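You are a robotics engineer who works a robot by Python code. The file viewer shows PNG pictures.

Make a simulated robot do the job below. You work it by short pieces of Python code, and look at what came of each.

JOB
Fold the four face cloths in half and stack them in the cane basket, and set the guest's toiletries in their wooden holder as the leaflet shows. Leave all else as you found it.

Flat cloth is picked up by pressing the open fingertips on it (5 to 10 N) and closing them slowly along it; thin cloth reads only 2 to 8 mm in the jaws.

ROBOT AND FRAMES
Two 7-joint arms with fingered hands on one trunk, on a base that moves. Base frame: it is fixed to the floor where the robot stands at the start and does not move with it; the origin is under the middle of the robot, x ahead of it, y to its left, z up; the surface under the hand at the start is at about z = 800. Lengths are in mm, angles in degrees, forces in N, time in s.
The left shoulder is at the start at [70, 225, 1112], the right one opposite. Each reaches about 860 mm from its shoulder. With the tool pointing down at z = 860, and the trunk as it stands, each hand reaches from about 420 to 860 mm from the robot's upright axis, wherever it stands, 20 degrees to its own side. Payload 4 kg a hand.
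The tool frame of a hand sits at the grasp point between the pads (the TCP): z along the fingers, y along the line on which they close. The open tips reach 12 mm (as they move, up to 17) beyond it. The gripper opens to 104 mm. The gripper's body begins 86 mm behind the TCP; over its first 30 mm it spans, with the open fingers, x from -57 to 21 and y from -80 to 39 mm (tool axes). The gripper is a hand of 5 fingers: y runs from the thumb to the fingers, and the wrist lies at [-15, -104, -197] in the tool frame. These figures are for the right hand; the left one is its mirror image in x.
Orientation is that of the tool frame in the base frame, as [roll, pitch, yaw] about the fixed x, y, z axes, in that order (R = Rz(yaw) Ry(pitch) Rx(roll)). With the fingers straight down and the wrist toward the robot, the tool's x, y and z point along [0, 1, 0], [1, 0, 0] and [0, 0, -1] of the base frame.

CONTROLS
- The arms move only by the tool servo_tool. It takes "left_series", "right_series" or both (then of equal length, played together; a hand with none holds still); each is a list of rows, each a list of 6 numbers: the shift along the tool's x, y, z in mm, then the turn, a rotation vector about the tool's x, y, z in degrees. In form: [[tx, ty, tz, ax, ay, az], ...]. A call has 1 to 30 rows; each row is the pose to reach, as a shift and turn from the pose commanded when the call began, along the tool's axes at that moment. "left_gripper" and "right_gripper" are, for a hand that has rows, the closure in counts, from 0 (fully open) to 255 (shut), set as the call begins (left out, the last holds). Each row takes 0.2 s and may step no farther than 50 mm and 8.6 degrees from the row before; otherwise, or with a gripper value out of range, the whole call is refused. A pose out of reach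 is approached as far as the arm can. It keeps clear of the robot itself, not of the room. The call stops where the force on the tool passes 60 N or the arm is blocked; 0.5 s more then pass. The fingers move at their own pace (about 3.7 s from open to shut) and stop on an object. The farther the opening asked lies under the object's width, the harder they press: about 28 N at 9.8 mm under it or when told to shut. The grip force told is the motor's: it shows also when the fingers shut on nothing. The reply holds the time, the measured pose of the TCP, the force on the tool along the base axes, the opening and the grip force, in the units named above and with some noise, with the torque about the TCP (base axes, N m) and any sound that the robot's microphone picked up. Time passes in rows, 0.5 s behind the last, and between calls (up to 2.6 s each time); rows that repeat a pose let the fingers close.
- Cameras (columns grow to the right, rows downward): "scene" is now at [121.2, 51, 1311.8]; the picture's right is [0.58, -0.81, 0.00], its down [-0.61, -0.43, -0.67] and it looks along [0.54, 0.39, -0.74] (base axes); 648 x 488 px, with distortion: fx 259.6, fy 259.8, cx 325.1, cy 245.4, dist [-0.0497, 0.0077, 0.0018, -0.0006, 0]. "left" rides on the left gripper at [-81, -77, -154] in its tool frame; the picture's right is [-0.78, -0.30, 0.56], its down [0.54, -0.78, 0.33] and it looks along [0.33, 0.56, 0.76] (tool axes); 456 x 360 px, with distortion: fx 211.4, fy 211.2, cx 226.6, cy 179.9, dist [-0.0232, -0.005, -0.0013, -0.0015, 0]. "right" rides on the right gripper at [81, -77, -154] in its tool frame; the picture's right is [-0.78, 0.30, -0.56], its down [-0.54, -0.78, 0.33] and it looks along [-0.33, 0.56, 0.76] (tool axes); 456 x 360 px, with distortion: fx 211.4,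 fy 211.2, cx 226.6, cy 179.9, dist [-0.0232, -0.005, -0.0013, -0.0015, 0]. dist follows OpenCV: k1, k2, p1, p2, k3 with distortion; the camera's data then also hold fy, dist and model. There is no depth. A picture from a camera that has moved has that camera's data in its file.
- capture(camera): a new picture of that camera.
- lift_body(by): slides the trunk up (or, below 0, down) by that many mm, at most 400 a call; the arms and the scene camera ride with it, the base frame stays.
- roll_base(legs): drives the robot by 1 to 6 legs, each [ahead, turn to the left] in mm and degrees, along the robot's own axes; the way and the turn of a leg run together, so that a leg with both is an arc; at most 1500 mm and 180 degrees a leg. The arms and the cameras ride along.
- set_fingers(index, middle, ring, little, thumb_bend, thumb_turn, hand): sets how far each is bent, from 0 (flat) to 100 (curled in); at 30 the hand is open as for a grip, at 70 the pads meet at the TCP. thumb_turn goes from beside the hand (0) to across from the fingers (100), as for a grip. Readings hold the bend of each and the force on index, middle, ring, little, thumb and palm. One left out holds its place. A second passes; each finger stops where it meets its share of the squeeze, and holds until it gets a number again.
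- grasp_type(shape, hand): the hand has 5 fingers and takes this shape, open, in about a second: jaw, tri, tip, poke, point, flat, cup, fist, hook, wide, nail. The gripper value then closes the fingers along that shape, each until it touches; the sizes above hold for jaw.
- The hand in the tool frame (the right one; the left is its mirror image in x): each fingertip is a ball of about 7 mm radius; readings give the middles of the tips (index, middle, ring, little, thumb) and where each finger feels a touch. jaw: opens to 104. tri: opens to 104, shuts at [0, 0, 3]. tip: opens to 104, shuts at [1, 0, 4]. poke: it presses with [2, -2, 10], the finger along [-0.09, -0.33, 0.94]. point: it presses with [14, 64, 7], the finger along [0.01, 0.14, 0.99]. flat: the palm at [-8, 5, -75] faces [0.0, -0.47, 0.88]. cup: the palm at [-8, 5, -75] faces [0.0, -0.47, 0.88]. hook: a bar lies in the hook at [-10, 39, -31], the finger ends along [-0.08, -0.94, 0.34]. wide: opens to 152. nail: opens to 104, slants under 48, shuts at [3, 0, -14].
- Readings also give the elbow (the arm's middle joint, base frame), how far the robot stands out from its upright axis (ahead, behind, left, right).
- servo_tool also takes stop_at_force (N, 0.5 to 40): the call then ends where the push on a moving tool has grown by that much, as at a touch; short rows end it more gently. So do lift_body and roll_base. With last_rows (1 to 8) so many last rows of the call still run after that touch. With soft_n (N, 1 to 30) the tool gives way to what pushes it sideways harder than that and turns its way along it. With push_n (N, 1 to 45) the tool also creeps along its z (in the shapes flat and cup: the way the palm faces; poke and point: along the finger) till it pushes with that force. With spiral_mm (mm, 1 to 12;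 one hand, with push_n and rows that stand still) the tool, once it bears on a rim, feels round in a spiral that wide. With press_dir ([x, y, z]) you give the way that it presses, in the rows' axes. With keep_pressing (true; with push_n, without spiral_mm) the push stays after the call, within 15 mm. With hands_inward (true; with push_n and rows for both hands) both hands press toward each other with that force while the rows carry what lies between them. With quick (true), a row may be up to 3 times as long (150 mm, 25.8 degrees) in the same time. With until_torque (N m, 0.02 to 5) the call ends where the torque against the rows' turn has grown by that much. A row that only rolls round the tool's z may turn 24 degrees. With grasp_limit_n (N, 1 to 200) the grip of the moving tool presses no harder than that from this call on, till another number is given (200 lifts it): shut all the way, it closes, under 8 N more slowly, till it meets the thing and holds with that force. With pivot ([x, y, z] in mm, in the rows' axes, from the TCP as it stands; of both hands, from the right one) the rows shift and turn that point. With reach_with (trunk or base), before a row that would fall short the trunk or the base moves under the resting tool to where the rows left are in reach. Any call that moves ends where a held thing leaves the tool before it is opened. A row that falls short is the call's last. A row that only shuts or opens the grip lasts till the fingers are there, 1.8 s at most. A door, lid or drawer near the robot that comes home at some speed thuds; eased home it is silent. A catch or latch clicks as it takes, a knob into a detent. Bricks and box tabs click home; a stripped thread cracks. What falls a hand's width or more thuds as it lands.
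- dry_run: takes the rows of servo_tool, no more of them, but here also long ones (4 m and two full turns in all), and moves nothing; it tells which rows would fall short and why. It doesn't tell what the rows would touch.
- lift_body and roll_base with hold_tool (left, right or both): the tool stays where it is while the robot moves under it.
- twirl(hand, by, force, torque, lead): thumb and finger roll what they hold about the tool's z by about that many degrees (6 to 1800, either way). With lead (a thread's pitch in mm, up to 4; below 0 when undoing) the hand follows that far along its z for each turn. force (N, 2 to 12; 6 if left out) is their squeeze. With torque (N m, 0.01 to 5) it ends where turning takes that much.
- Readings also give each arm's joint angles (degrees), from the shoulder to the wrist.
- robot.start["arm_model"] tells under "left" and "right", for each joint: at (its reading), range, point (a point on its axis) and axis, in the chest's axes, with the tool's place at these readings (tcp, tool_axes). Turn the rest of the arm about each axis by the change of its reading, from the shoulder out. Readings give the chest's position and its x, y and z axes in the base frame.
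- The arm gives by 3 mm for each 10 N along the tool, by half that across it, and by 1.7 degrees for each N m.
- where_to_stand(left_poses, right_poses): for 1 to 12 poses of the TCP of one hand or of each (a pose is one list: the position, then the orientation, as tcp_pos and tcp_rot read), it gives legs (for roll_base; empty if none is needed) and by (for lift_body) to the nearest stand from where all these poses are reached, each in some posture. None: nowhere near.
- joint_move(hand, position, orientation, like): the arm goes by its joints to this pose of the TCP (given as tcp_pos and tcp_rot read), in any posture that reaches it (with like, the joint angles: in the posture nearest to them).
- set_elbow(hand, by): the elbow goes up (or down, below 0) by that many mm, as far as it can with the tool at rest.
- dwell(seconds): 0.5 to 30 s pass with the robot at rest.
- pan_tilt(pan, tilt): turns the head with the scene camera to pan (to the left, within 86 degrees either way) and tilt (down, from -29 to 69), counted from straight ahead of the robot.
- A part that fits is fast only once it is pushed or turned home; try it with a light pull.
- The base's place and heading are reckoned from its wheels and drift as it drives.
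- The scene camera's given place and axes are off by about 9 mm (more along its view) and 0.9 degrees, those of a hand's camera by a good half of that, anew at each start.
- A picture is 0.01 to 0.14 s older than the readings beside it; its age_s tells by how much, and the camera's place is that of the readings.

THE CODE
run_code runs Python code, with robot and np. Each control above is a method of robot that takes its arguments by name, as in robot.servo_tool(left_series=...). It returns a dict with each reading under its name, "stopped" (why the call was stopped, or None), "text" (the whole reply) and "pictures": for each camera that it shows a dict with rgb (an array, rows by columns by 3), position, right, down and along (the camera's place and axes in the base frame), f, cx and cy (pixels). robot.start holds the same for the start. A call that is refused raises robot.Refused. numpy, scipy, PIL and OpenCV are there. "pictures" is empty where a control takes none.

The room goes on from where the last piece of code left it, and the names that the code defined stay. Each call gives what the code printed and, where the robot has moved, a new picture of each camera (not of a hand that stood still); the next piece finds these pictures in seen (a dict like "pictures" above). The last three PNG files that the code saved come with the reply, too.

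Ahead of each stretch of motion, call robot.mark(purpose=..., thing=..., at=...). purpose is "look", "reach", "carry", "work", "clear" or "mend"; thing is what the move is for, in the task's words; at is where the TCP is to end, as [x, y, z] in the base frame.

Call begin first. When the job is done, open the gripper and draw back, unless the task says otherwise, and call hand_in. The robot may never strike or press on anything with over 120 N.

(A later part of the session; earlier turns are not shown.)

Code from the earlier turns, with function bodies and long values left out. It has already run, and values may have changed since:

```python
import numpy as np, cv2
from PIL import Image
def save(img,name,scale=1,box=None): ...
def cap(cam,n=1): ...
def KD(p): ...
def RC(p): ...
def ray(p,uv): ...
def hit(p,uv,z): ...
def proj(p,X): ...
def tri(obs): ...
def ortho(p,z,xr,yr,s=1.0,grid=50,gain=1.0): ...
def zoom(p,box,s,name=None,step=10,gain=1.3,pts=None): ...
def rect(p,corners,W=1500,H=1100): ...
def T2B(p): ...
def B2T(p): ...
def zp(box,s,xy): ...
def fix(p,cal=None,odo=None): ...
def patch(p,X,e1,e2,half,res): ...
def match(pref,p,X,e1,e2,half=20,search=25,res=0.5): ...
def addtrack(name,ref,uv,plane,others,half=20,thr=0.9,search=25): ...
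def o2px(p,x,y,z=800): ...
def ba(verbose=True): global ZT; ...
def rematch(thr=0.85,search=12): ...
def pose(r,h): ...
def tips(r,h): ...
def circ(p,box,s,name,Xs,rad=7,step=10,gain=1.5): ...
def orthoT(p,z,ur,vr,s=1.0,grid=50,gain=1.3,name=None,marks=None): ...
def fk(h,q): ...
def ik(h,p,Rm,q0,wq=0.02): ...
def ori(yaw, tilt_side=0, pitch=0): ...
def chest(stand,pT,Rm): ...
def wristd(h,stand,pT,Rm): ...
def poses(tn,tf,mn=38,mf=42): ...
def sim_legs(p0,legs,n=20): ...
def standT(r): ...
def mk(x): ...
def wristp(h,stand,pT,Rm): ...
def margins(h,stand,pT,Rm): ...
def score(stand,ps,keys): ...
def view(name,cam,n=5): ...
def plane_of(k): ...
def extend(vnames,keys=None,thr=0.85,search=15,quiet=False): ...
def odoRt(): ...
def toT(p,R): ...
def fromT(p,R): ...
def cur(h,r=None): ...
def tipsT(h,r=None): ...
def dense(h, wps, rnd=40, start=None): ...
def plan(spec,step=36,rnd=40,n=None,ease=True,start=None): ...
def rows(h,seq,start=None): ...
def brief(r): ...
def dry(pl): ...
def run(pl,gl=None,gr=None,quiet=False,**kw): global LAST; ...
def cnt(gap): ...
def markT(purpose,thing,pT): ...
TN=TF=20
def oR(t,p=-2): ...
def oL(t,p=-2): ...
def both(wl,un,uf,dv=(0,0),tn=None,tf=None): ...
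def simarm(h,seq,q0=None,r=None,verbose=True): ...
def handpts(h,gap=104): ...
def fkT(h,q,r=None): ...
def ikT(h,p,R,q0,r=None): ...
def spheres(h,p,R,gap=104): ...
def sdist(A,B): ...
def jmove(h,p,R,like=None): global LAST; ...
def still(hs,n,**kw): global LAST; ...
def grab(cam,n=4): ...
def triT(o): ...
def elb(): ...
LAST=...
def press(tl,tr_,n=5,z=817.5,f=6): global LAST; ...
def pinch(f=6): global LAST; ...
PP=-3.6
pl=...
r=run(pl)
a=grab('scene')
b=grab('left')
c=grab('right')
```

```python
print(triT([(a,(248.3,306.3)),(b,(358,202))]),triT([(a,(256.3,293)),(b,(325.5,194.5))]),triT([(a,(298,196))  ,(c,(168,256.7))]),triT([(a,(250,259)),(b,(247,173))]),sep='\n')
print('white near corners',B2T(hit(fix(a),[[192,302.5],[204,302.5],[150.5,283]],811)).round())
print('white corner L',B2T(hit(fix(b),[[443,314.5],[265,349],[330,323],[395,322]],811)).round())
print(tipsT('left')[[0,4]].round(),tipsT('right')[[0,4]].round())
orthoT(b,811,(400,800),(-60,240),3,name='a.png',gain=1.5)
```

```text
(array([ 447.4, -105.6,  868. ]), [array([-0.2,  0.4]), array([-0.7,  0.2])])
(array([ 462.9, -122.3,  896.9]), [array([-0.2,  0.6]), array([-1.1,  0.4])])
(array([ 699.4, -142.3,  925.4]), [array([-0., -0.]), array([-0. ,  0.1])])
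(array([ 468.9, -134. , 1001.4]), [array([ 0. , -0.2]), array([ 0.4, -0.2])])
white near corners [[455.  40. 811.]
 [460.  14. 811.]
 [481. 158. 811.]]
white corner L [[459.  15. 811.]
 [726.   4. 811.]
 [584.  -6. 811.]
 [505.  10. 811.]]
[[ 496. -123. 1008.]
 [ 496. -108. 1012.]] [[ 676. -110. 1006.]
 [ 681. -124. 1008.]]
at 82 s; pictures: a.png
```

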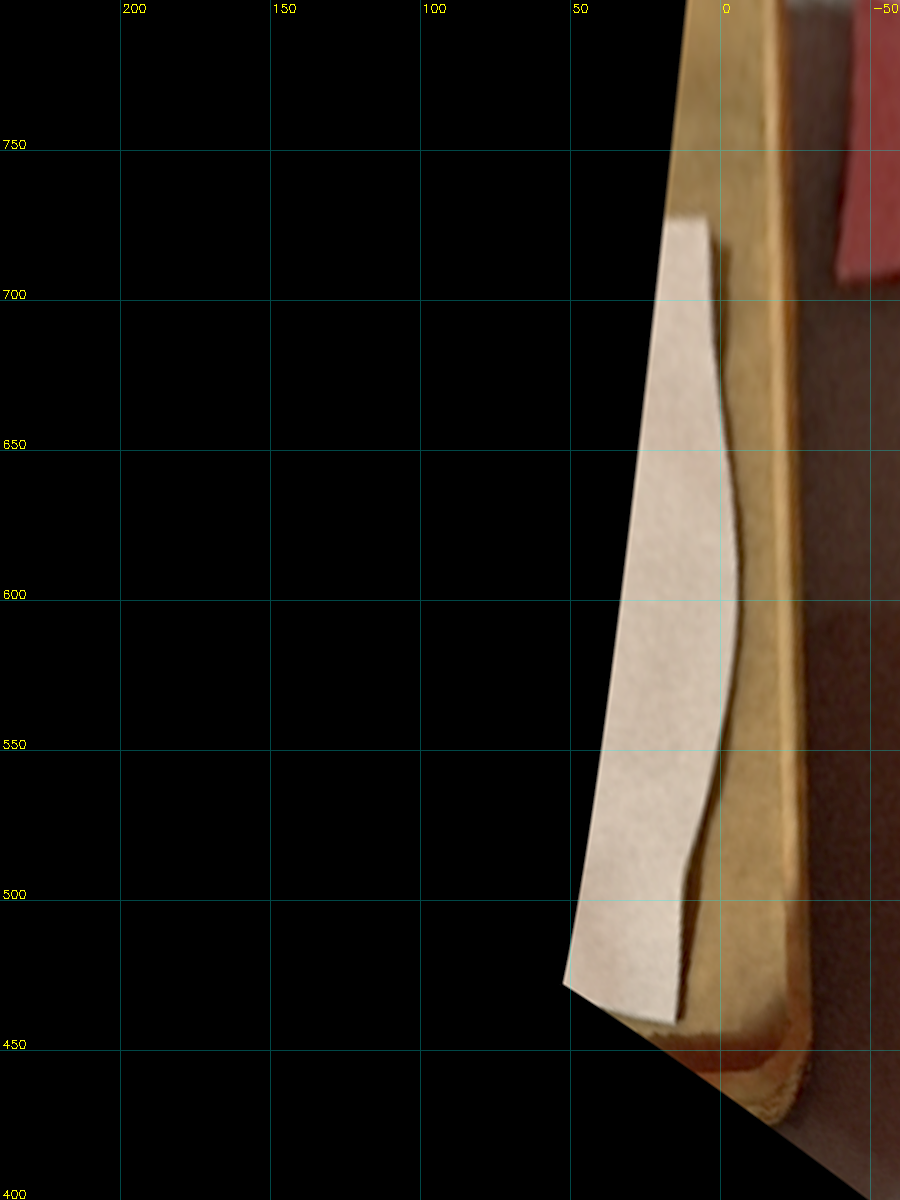

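```python
markT("carry","yellow face cloth",[685,106,842])
WL=[(-60,1028),(4,1028),(6,958),(22,928),(58,898),(88,870),(112,843)]
WR=[(-60,1024),(10,1024),(12,945),(28,915),(58,890),(85,866),(108,843)]
pl=plan({'left':[([503,v,z],None) for v,z in WL],'right':[([685,v,z],None) for v,z in WR]},step=15,rnd=22)
print(len(pl['left']))
r=run(pl)
a=grab('scene');b=grab('left');c=grab('right')
zoom(a,(60,140,320,340),5,'a.png',gain=1.5,step=20)
zoom(b,(100,20,400,360),3.5,'b.png',gain=1.9,step=20)
zoom(c,(0,0,356,360),3,'c.png',gain=1.6,step=20)
```

```text
26
t=87.9 stopped=None
 left: T[504.3 112.  843.6] z[ 0.34 -0.06 -0.94] y[-0.02 -1.    0.05] F[0.4, -0.9, -0.3] gap 1.2 grip 28.2 ff[0.0, 0.0, 0.0, 0.0, 0.1, 0.0] q[ 52  55 -51  92 110 -78 -96]
 right: T[686.  107.6 842.1] z[ 0.34  0.06 -0.94] y[-0.03  1.    0.06] F[-0.3, -0.5, 0.7] gap 0.0 grip 27.8 ff[0.0, 0.0, 0.0, 0.1, 0.0, 0.0] q[ 77  -4 -83  52  62 -45 -11] chest z 1112.4 ["left joints allow a turn about the tool's z of: [110.0, -70.0]", "right joints allow a turn about the tool's z of: [80.0, -30.0]"]
at 88 s; pictures: scene, right, left, a.png, b.png, c.png
```

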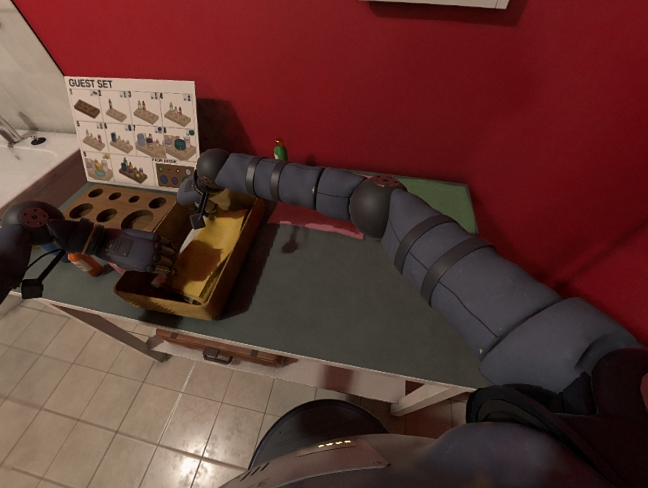

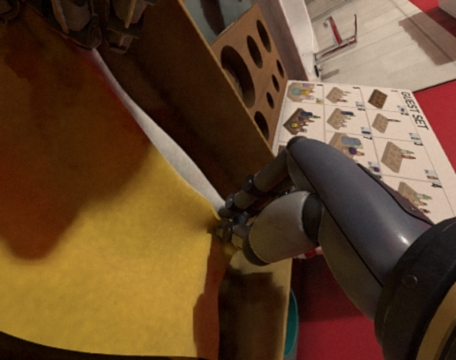

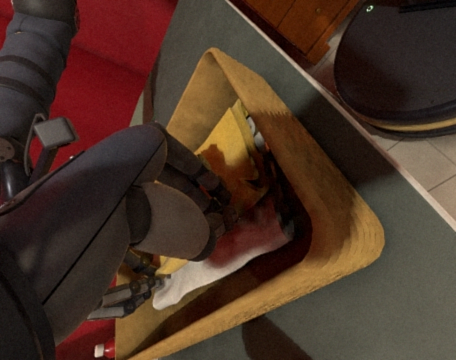

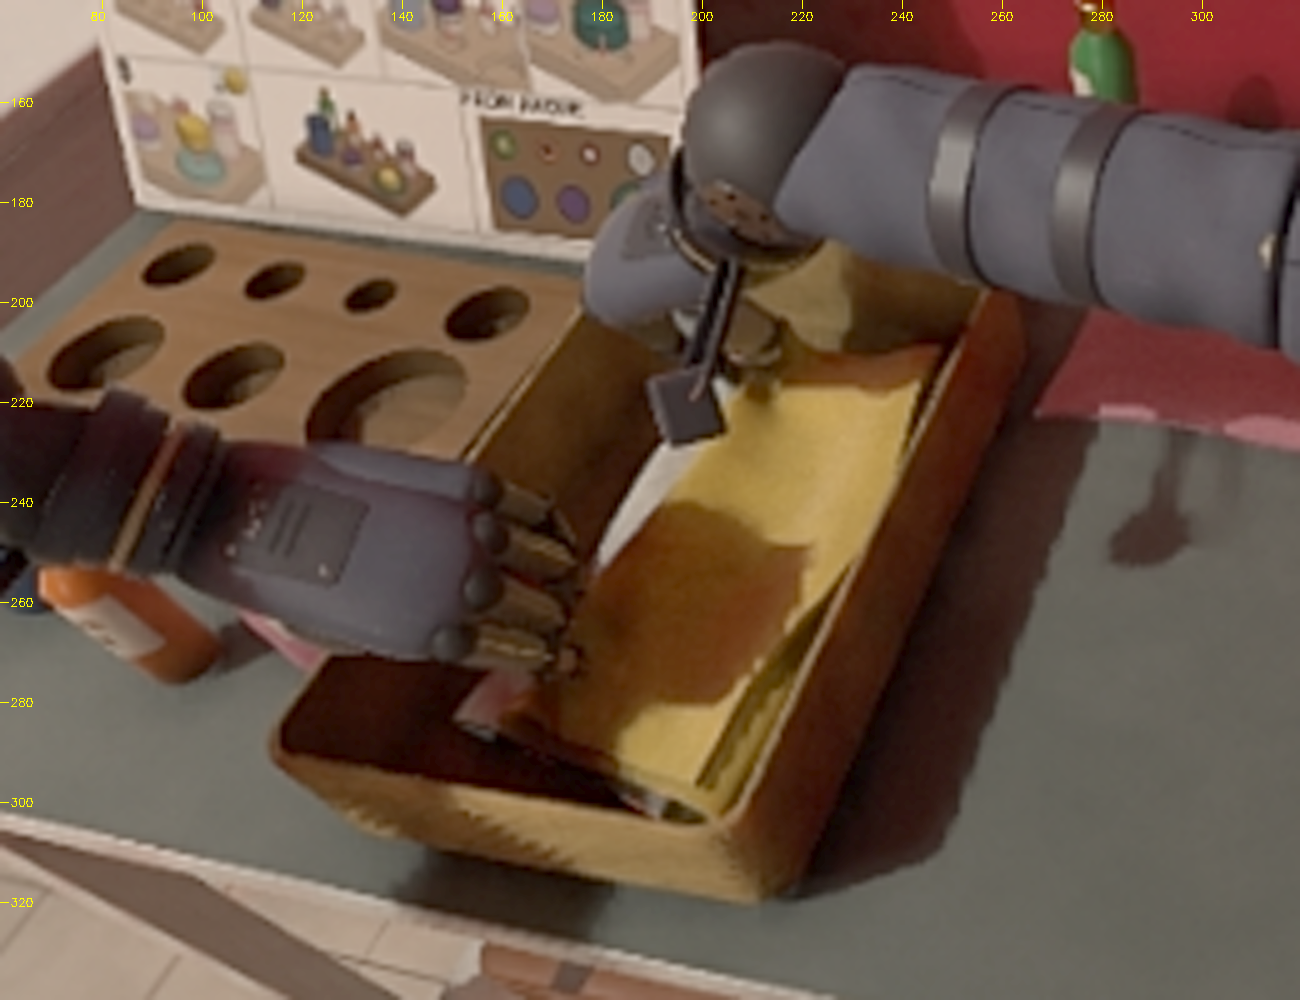

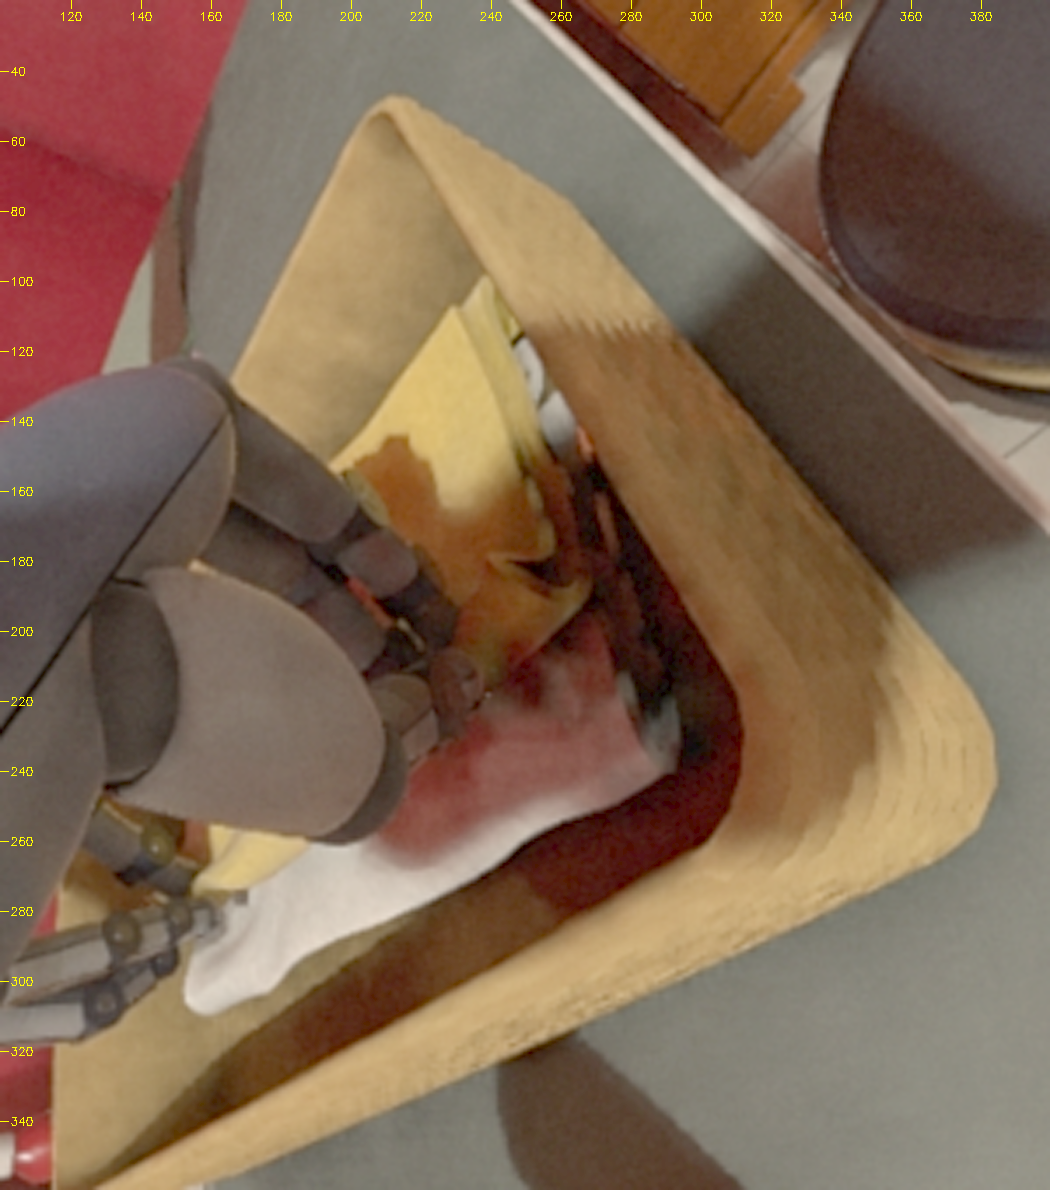

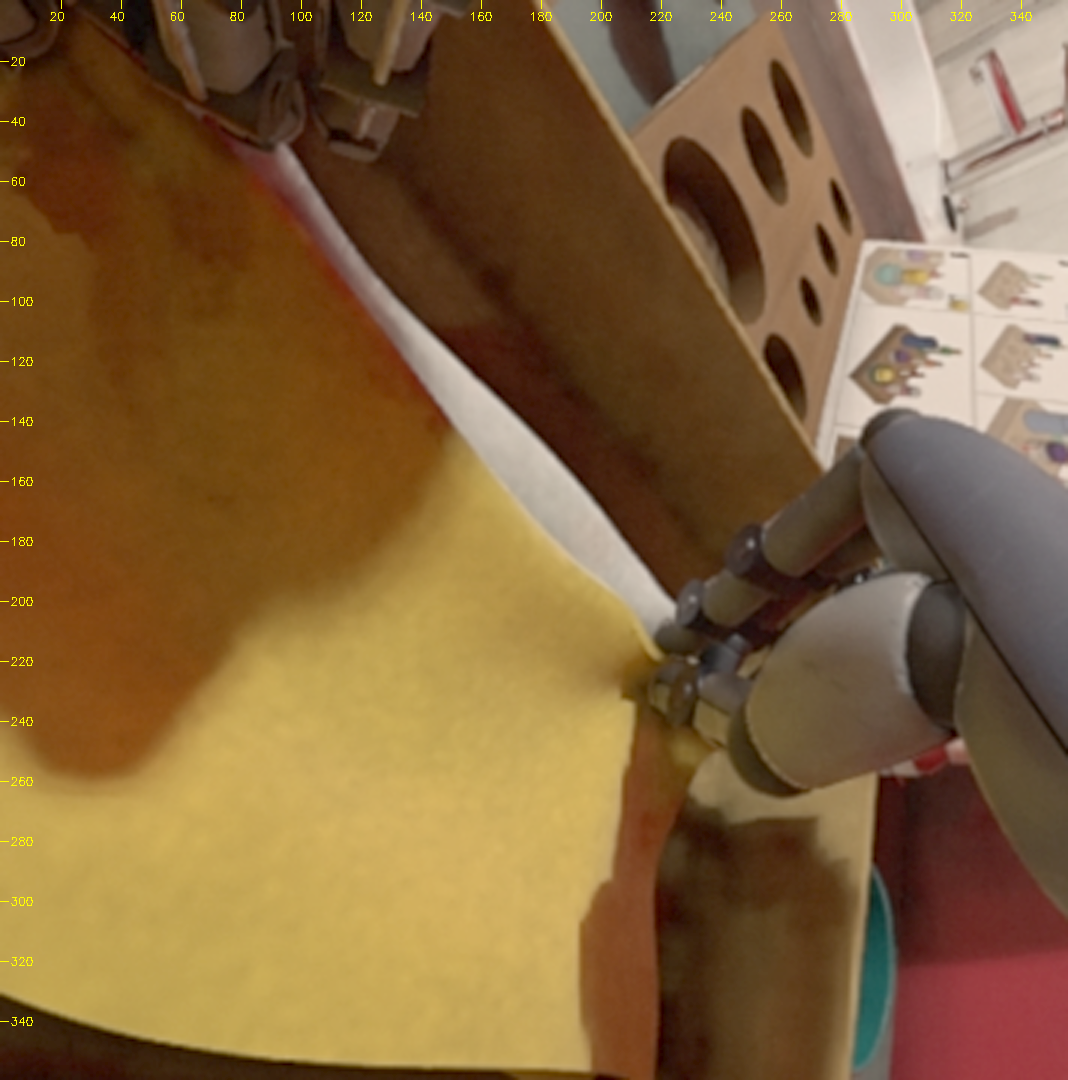

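```python
def release(dv=0):
    pl={}
    for h in ('left','right'):
        p,R=cur(h); pl[h]=[(p+[0,dv*min(1,i/3),dz],R) for i,dz in enumerate((0,0,0,0,2,10,26))]
    return run(pl,gl=cnt(38),gr=cnt(38))
markT("clear","yellow face cloth",[686,108,870])
release(3)
TN=TF=25
pl=plan({'left':[([510,100,935],None),([690,-150,935],oL(TN,-4.3)),([750,-173,870],None)],'right':[([692,95,935],None),([875,-175,935],oR(TF,-3.8)),([935,-185,870],None)]},step=42,rnd=50)
dry(pl); simarm('left',pl['left']); 
gb=np.array([[922,-24,z,20] for z in range(810,945,10)],float)
print(min(sdist(spheres('right',p,R,54),gb) for p,R in pl['right']))
```

```text
t=91.4 stopped=None
 left: T[504.  114.8 869.7] z[ 0.34 -0.06 -0.94] y[-0.02 -1.    0.05] F[0.9, 1.6, -0.7] gap 39.7 grip 0.0 ff[0.0, 0.0, 0.0, 0.0, 0.1, 0.0] q[ 55  55 -50  92 111 -81 -94]
 right: T[685.6 110.6 868. ] z[ 0.34  0.06 -0.94] y[-0.03  1.    0.06] F[0.1, -0.9, -1.5] gap 38.3 grip 0.0 ff[0.0, 0.0, 0.1, 0.0, 0.0, 0.1] q[ 80  -4 -83  53  64 -47 -11] chest z 1113.0 ["left joints allow a turn about the tool's z of: [110.0, -70.0]", "right joints allow a turn about the tool's z of: [80.0, -30.0]"]
dry 14 every row is in reach
left fingertips at the last pose, as now bent (base frame): [[767.0, -71.0, 866.0], [782.0, -68.0, 873.0], [795.0, -67.0, 883.0], [804.0, -66.0, 901.0], [765.0, -17.0, 866.0]]
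right fingertips at the last pose, as now bent (base frame): [[942.0, 0.0, 866.0], [958.0, 3.0, 873.0], [970.0, 5.0, 884.0], [979.0, 7.0, 901.0], [958.0, -51.0, 866.0]]
left [506. 111. 888.] [ 57.  55. -50.  93. 111. -82. -92.] 0.0 [ 150.  227. 1013.]
left [546.  49. 935.] [ 64.  47. -51.  95. 108. -81. -80.] 0.0 [ 202.  217. 1019.]
left [610. -39. 935.] [ 67.  33. -56.  92. 100. -75. -73.] 0.0 [ 276.  180. 1013.]
left [ 675. -127.  934.] [ 71.  18. -61.  82.  94. -70. -70.] 0.0 [ 345.  122. 1017.]
left [ 741. -170.  880.] [ 70.   4. -63.  60.  92. -65. -80.] 0.0 [ 387.   55. 1010.]
left [ 750. -173.  870.] [ 70.   2. -63.  56.  92. -65. -83.] 0.0 [ 392.   44. 1009.]
48.85170776817624
at 91 s; pictures: scene, right, left
```

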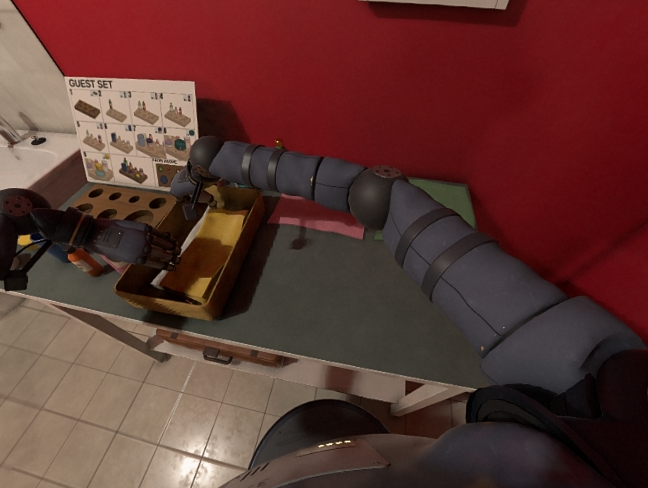

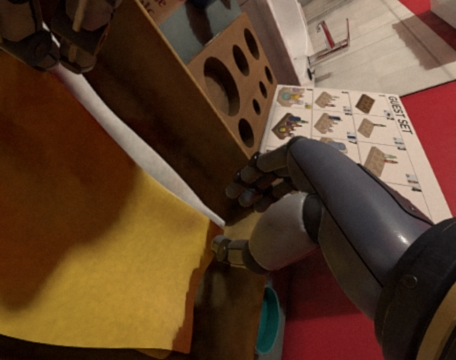

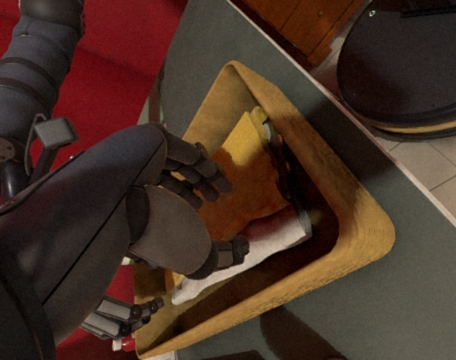

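```python
markT("reach","pink face cloth",[935,-185,822])
pl=plan({'left':[([510,100,935],None),([685,-155,935],oL(TN,-4.3)),([750,-173,865],None),([750,-173,824],None)],'right':[([692,95,935],None),([870,-180,935],oR(TF,-3.8)),([934,-185,865],None),([934,-185,824],None)]},step=40,rnd=50)
r=run(pl,gl=cnt(54),gr=cnt(54)); elb()
for h in ('left','right'): print(tipsT(h).round(1))
a=grab('scene');b=grab('left');c=grab('right')
orthoT(a,818,(400,800),(-60,240),3,name='a.png',gain=1.5)
i1=orthoT(b,805,(680,1000),(-350,0),2.2,gain=1.5);i2=orthoT(c,805,(680,1000),(-350,0),2.2,gain=1.5)
Image.fromarray(np.hstack([i1,i2])).save('b.png')
```

```text
t=95.0 stopped=None
 left: T[ 749.4 -173.   823.7] z[ 0.42 -0.07 -0.9 ] y[-0.03 -1.    0.07] F[-0.5, 0.2, 0.2] gap 52.8 grip 0.0 ff[0.0, 0.1, 0.0, 0.1, 0.0, 0.0] q[ 66   1 -63  54  90 -63 -87]
 right: T[ 933.5 -186.3  824.3] z[ 0.42  0.06 -0.91] y[-0.03  1.    0.06] F[-0.3, -1.1, -0.8] gap 53.4 grip 0.1 ff[0.1, 0.0, 0.1, 0.1, 0.0, 0.1] q[ 73  28 -72  45  96 -45 -69] chest z 1111.4 ["left joints allow a turn about the tool's z of: [40.0, -110.0]", "right joints allow a turn about the tool's z of: [20.0, -20.0]"]
elbows [array([386.,  36., 985.]), array([ 621., -491., 1029.])]
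[[ 744.2 -207.3  819. ]
 [ 760.  -207.5  826.9]
 [ 772.6 -208.3  837.8]
 [ 781.8 -209.1  855.5]
 [ 751.8 -137.6  818.4]]
[[ 928.8 -152.3  819.5]
 [ 944.3 -152.2  827.8]
 [ 957.6 -151.5  837.8]
 [ 966.3 -150.   855.1]
 [ 934.8 -220.9  819.2]]
at 95 s; pictures: scene, right, left, a.png, b.png
```

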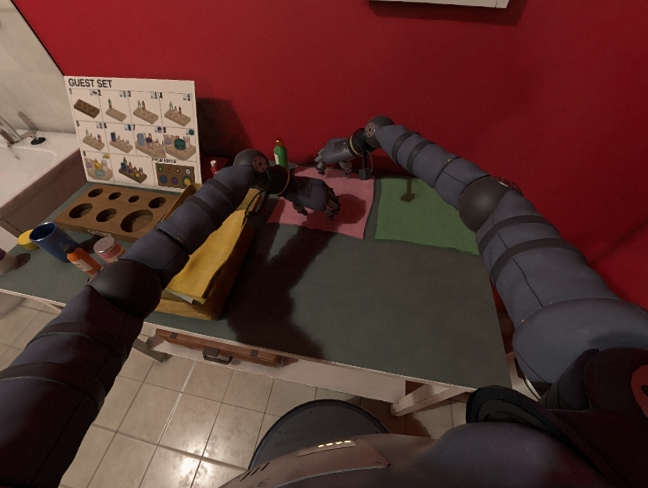

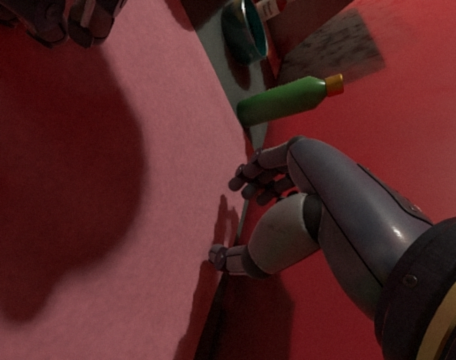

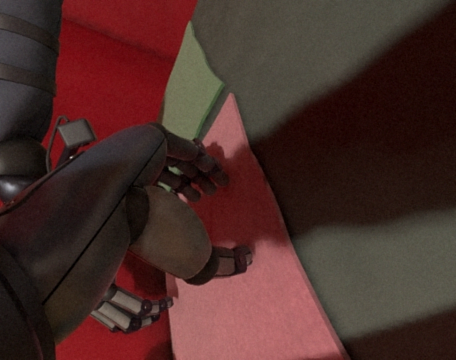

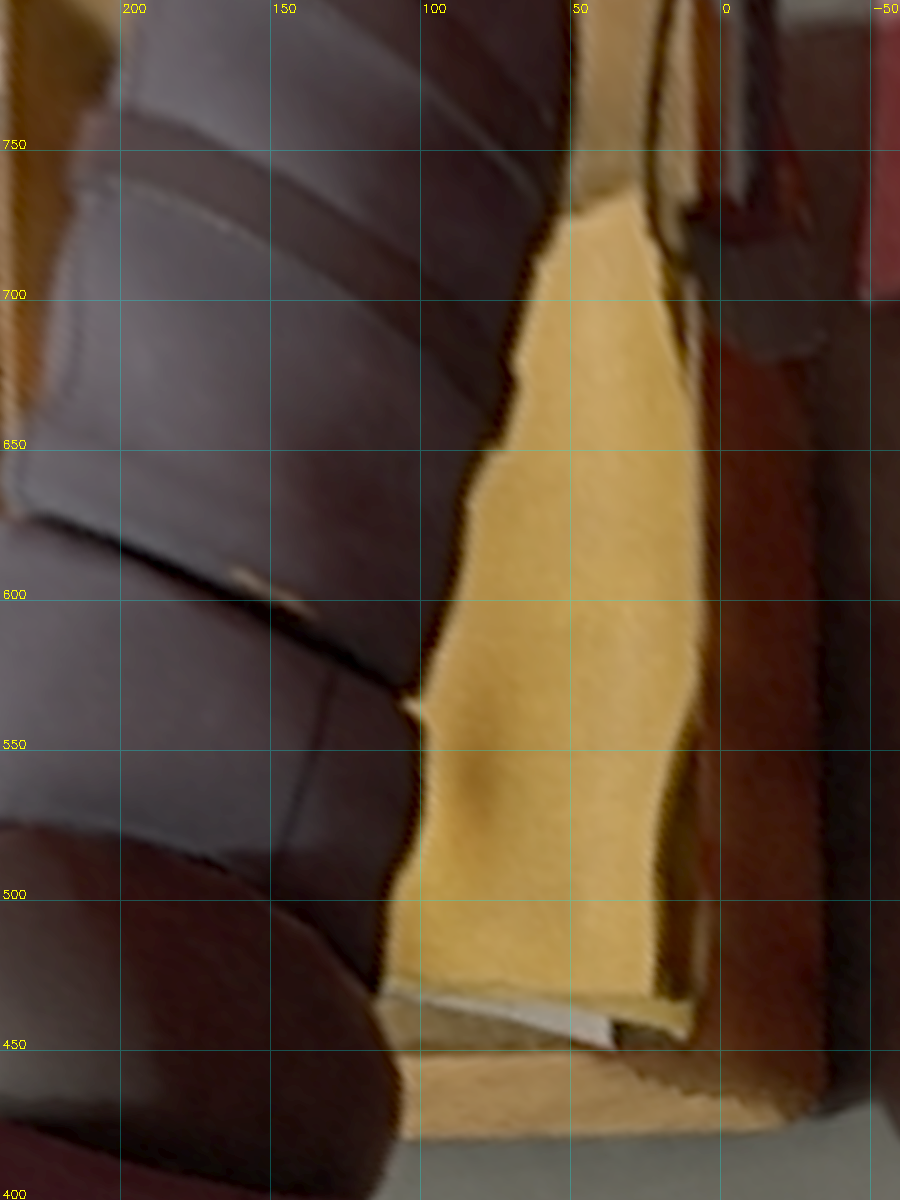

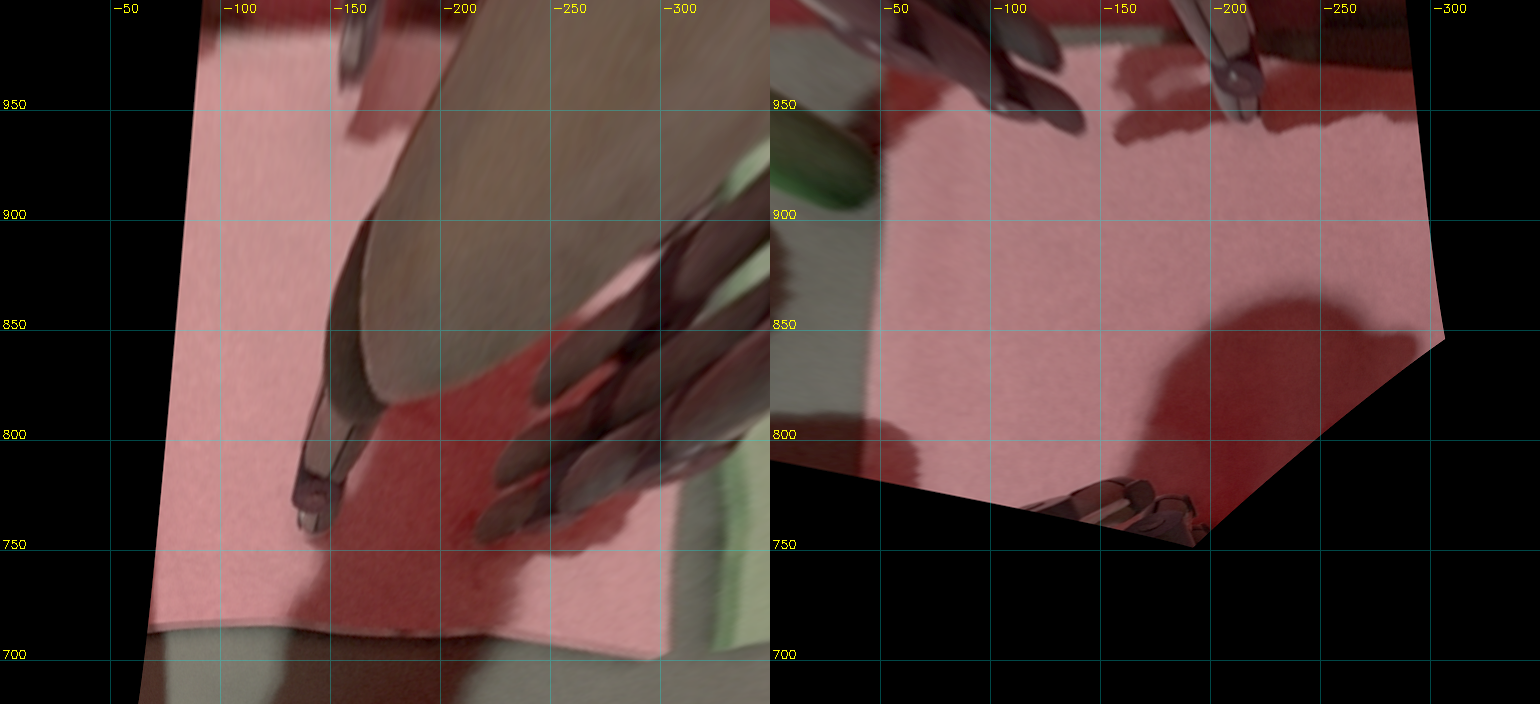

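```python
markT("work","pink face cloth",[935,-184,815])
r=press((749,-173),(933,-184),n=6,z=817.5,f=8)
if not r['stopped'] and min(LAST['left_force'][2],LAST['right_force'][2])>4.5: pinch(8)
a=grab('scene');b=grab('left');c=grab('right')
orthoT(a,805,(680,1000),(-360,0),3,name='a.png')
zoom(b,(130,50,370,360),4,'b.png',gain=1.8,step=20)
zoom(c,(0,0,320,350),4,'c.png',gain=1.7,step=20)
```

```text
t=96.6 stopped=None
 left: T[ 750.5 -173.4  816.6] z[ 0.43 -0.07 -0.9 ] y[-0.03 -1.    0.06] F[-2.4, 0.1, 8.1] gap 54.5 grip 0.1 ff[0.1, 0.0, 0.0, 0.1, 0.1, 0.0] q[ 65   0 -63  52  90 -62 -88]
 right: T[ 934.9 -182.9  814.7] z[ 0.43  0.06 -0.9 ] y[-0.02  1.    0.05] F[-4.8, -3.7, 7.2] gap 54.5 grip 0.1 ff[0.0, 0.0, 0.0, 0.0, 0.0, 0.1] q[ 72  26 -71  42  96 -44 -71] chest z 1111.5 ["left joints allow a turn about the tool's z of: [30.0, -110.0]", "right joints allow a turn about the tool's z of: [20.0, -10.0]"]
[[746.9, -207.3, 812.3], [761.2, -207.9, 819.7], [752.7, -138.0, 811.4]] [0.41, 0.2, 0.16]
[[930.4, -148.9, 809.8], [945.9, -148.9, 818.2], [937.4, -218.9, 810.3]] [-0.23, -0.25, -0.22]
t=99.7 stopped=None
 left: T[ 752.  -175.4  814.7] z[ 0.43 -0.08 -0.9 ] y[-0.03 -1.    0.07] F[0.1, -0.4, 8.0] gap 4.1 grip 27.9 ff[0.0, 0.0, 0.0, 0.1, 0.0, 0.0] q[ 65   0 -63  51  90 -62 -89]
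 right: T[ 936.1 -181.1  815.5] z[ 0.42  0.07 -0.9 ] y[-0.03  1.    0.06] F[-3.8, -0.3, 7.0] gap 2.3 grip 28.3 ff[0.1, 0.0, 0.0, 0.1, 0.1, 0.1] q[ 72  26 -70  42  97 -44 -72] chest z 1111.4 ["left joints allow a turn about the tool's z of: [30.0, -110.0]", "right joints allow a turn about the tool's z of: [20.0, -10.0]"]
[[752.1, -187.0, 812.8], [762.7, -171.4, 817.3], [754.6, -166.7, 814.5]]
[[930.8, -174.8, 809.8], [947.2, -181.5, 817.9], [935.0, -191.7, 813.3]]
at 100 s; pictures: scene, right, left, a.png, b.png, c.png
```

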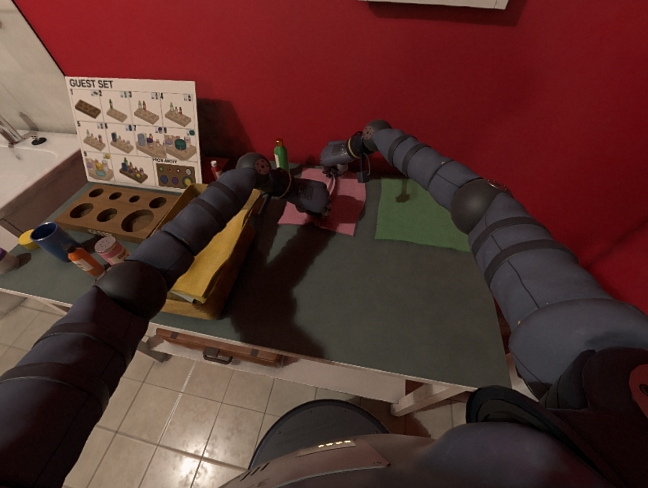

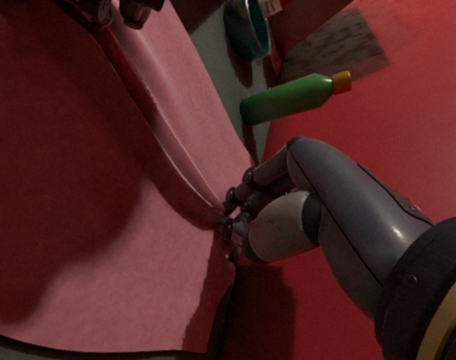

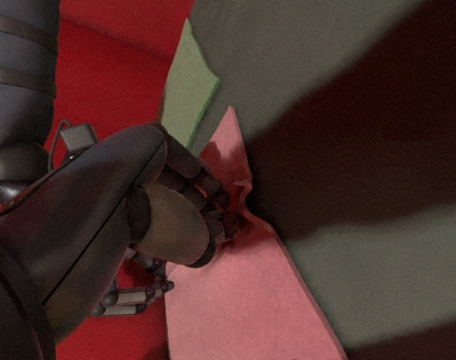

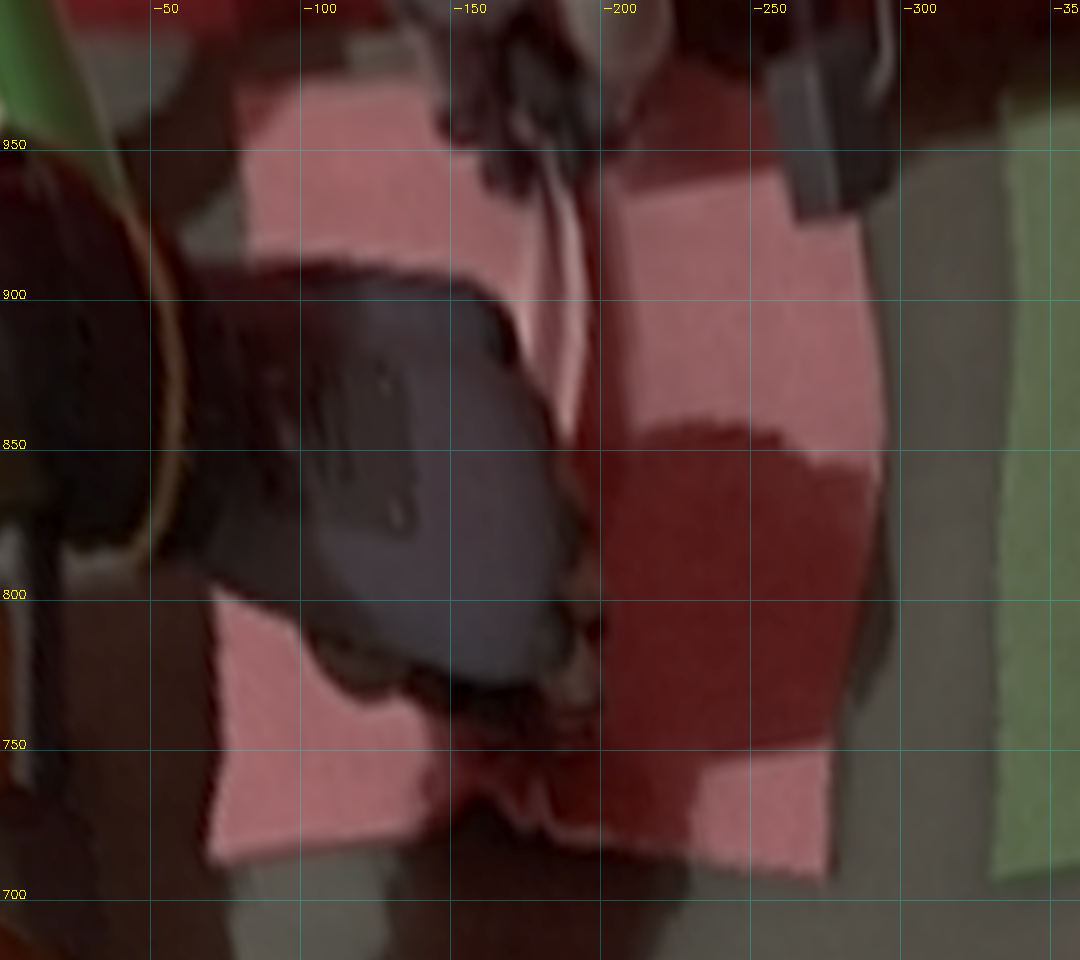

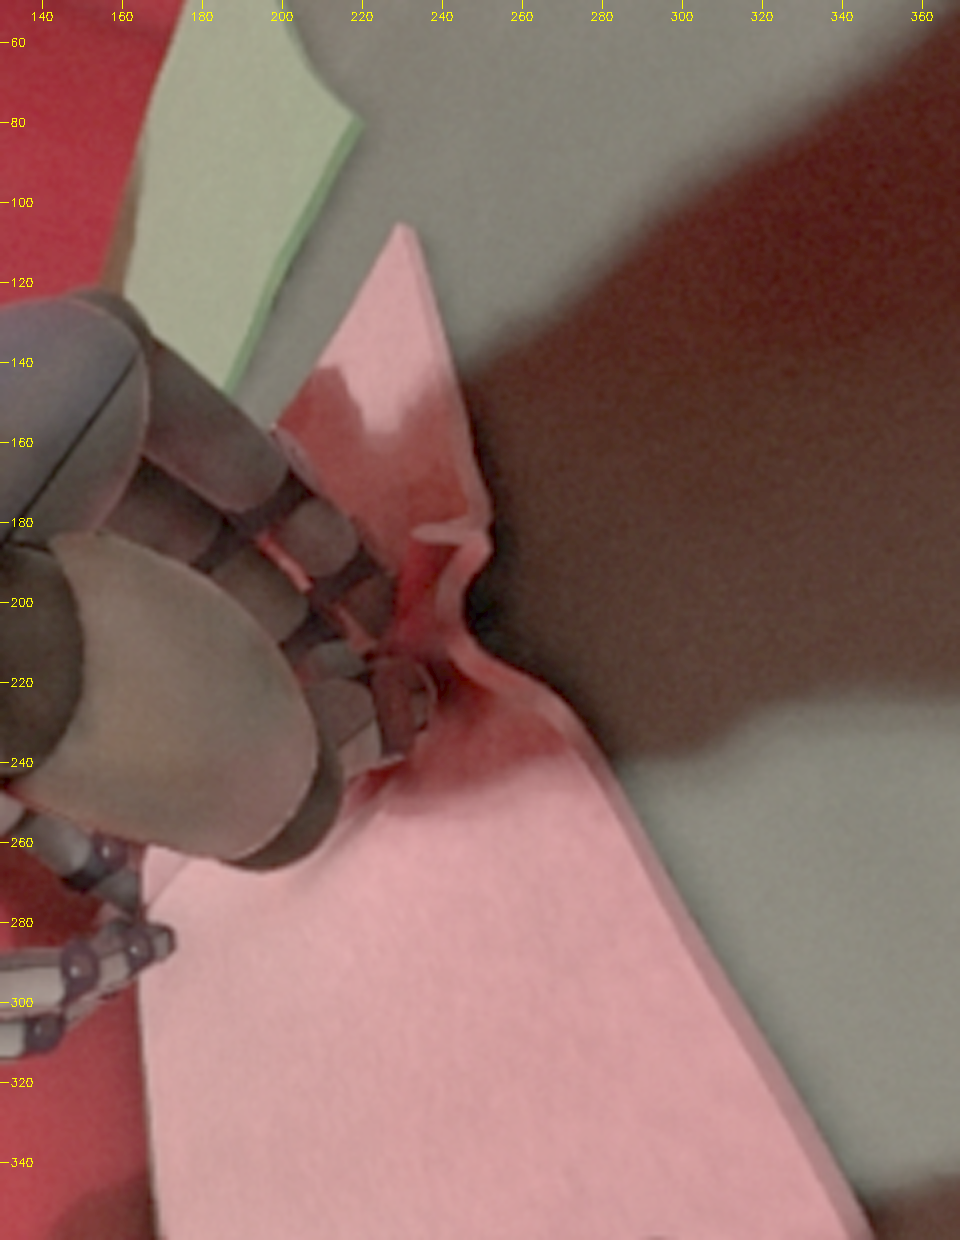

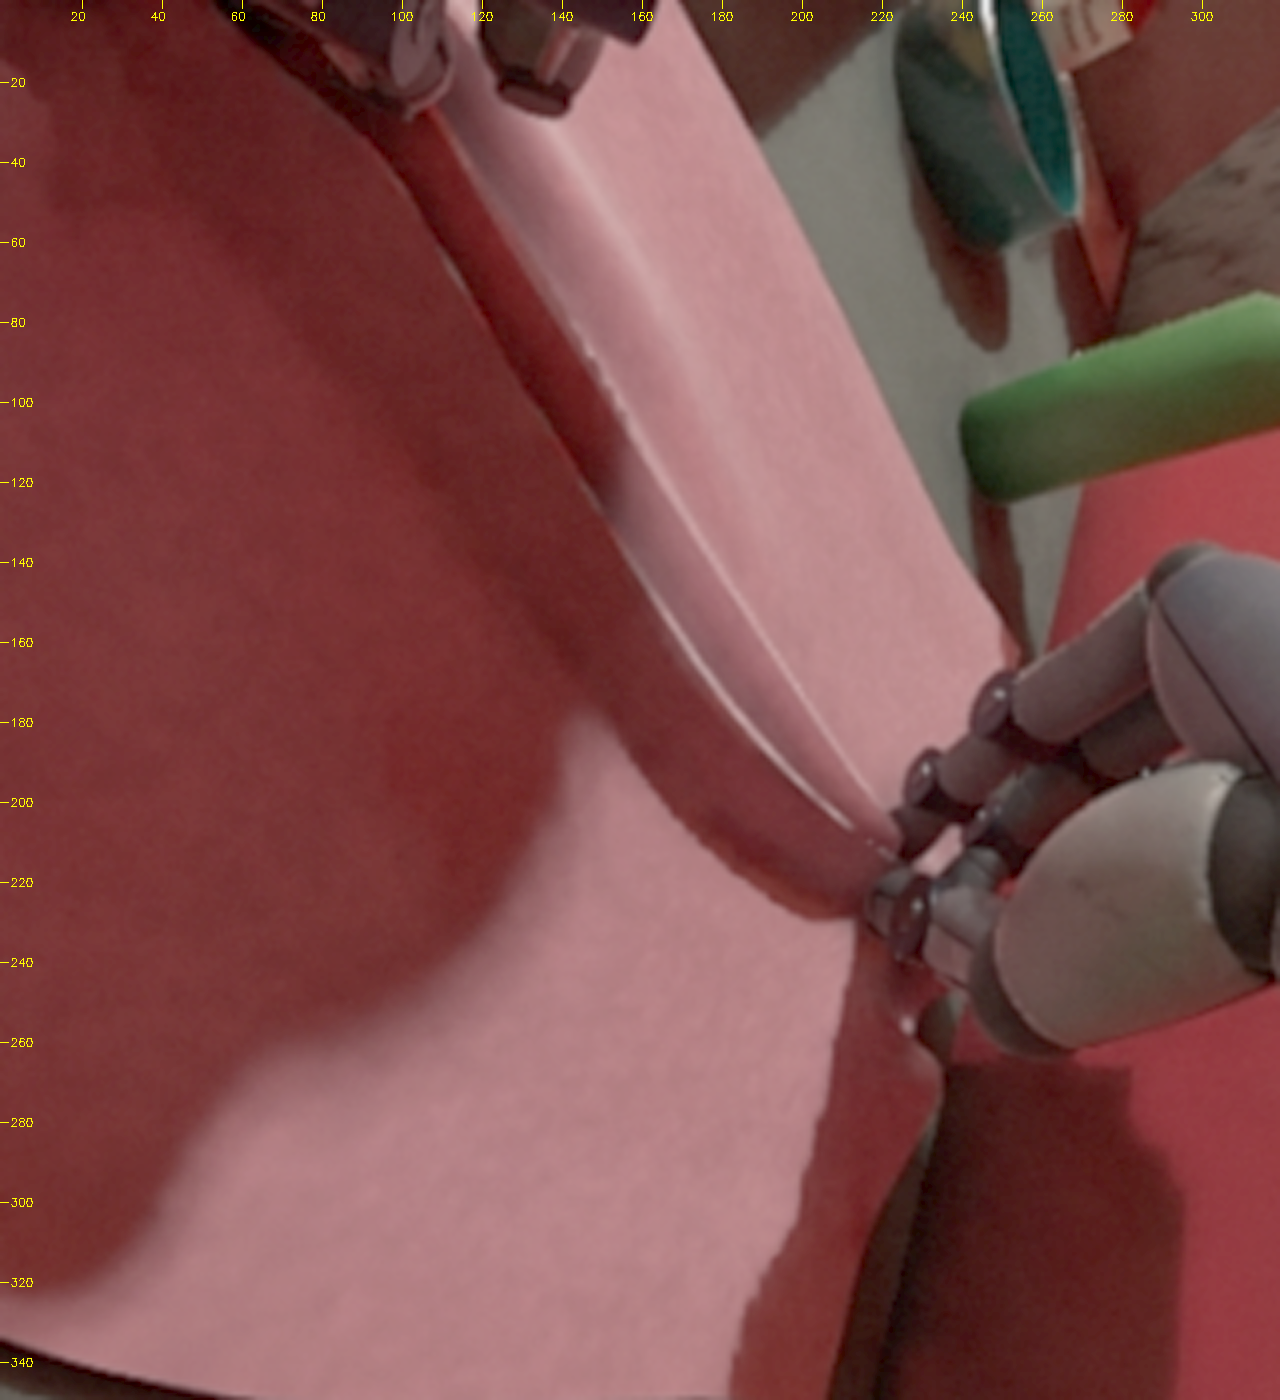

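```python
markT("carry","pink face cloth",[688,-110,1008])
pl=plan({'left':[([742,-175,900],None),([690,-170,990],None),([505,-110,1010],None)],'right':[([926,-181,900],None),([874,-174,990],None),([689,-110,1010],None)]},step=25,rnd=50)
r=run(pl); elb()
a=grab('scene');b=grab('left');c=grab('right')
zoom(a,(130,100,450,380),4,'a.png',gain=1.5,step=20)
zoom(b,(0,0,456,360),3,'b.png',gain=1.7,step=20)
zoom(c,(0,0,456,360),3,'c.png',gain=1.4,step=20)
```

```text
t=104.1 stopped=None
 left: T[ 506.5 -108.7 1006.3] z[ 0.42 -0.07 -0.9 ] y[-0.03 -1.    0.07] F[0.1, 0.7, -0.7] gap 0.0 grip 27.9 ff[0.0, 0.1, 0.0, 0.0, 0.0, 0.0] q[ 69  38 -50 120  99 -75 -49]
 right: T[ 691.3 -110.2 1003.2] z[ 0.42  0.06 -0.9 ] y[-0.03  1.    0.06] F[-0.9, -0.2, -0.5] gap 0.0 grip 28.0 ff[0.0, 0.0, 0.0, 0.1, 0.0, 0.0] q[ 90  36 -78 105  68 -62  -1] chest z 1112.3 ["left joints allow a turn about the tool's z of: [160.0, -70.0]", "right joints allow a turn about the tool's z of: [70.0, -170.0]"]
elbows [array([ 252.,  200., 1026.]), array([ 629., -531., 1117.])]
at 105 s; pictures: scene, right, left, a.png, b.png, c.png
```

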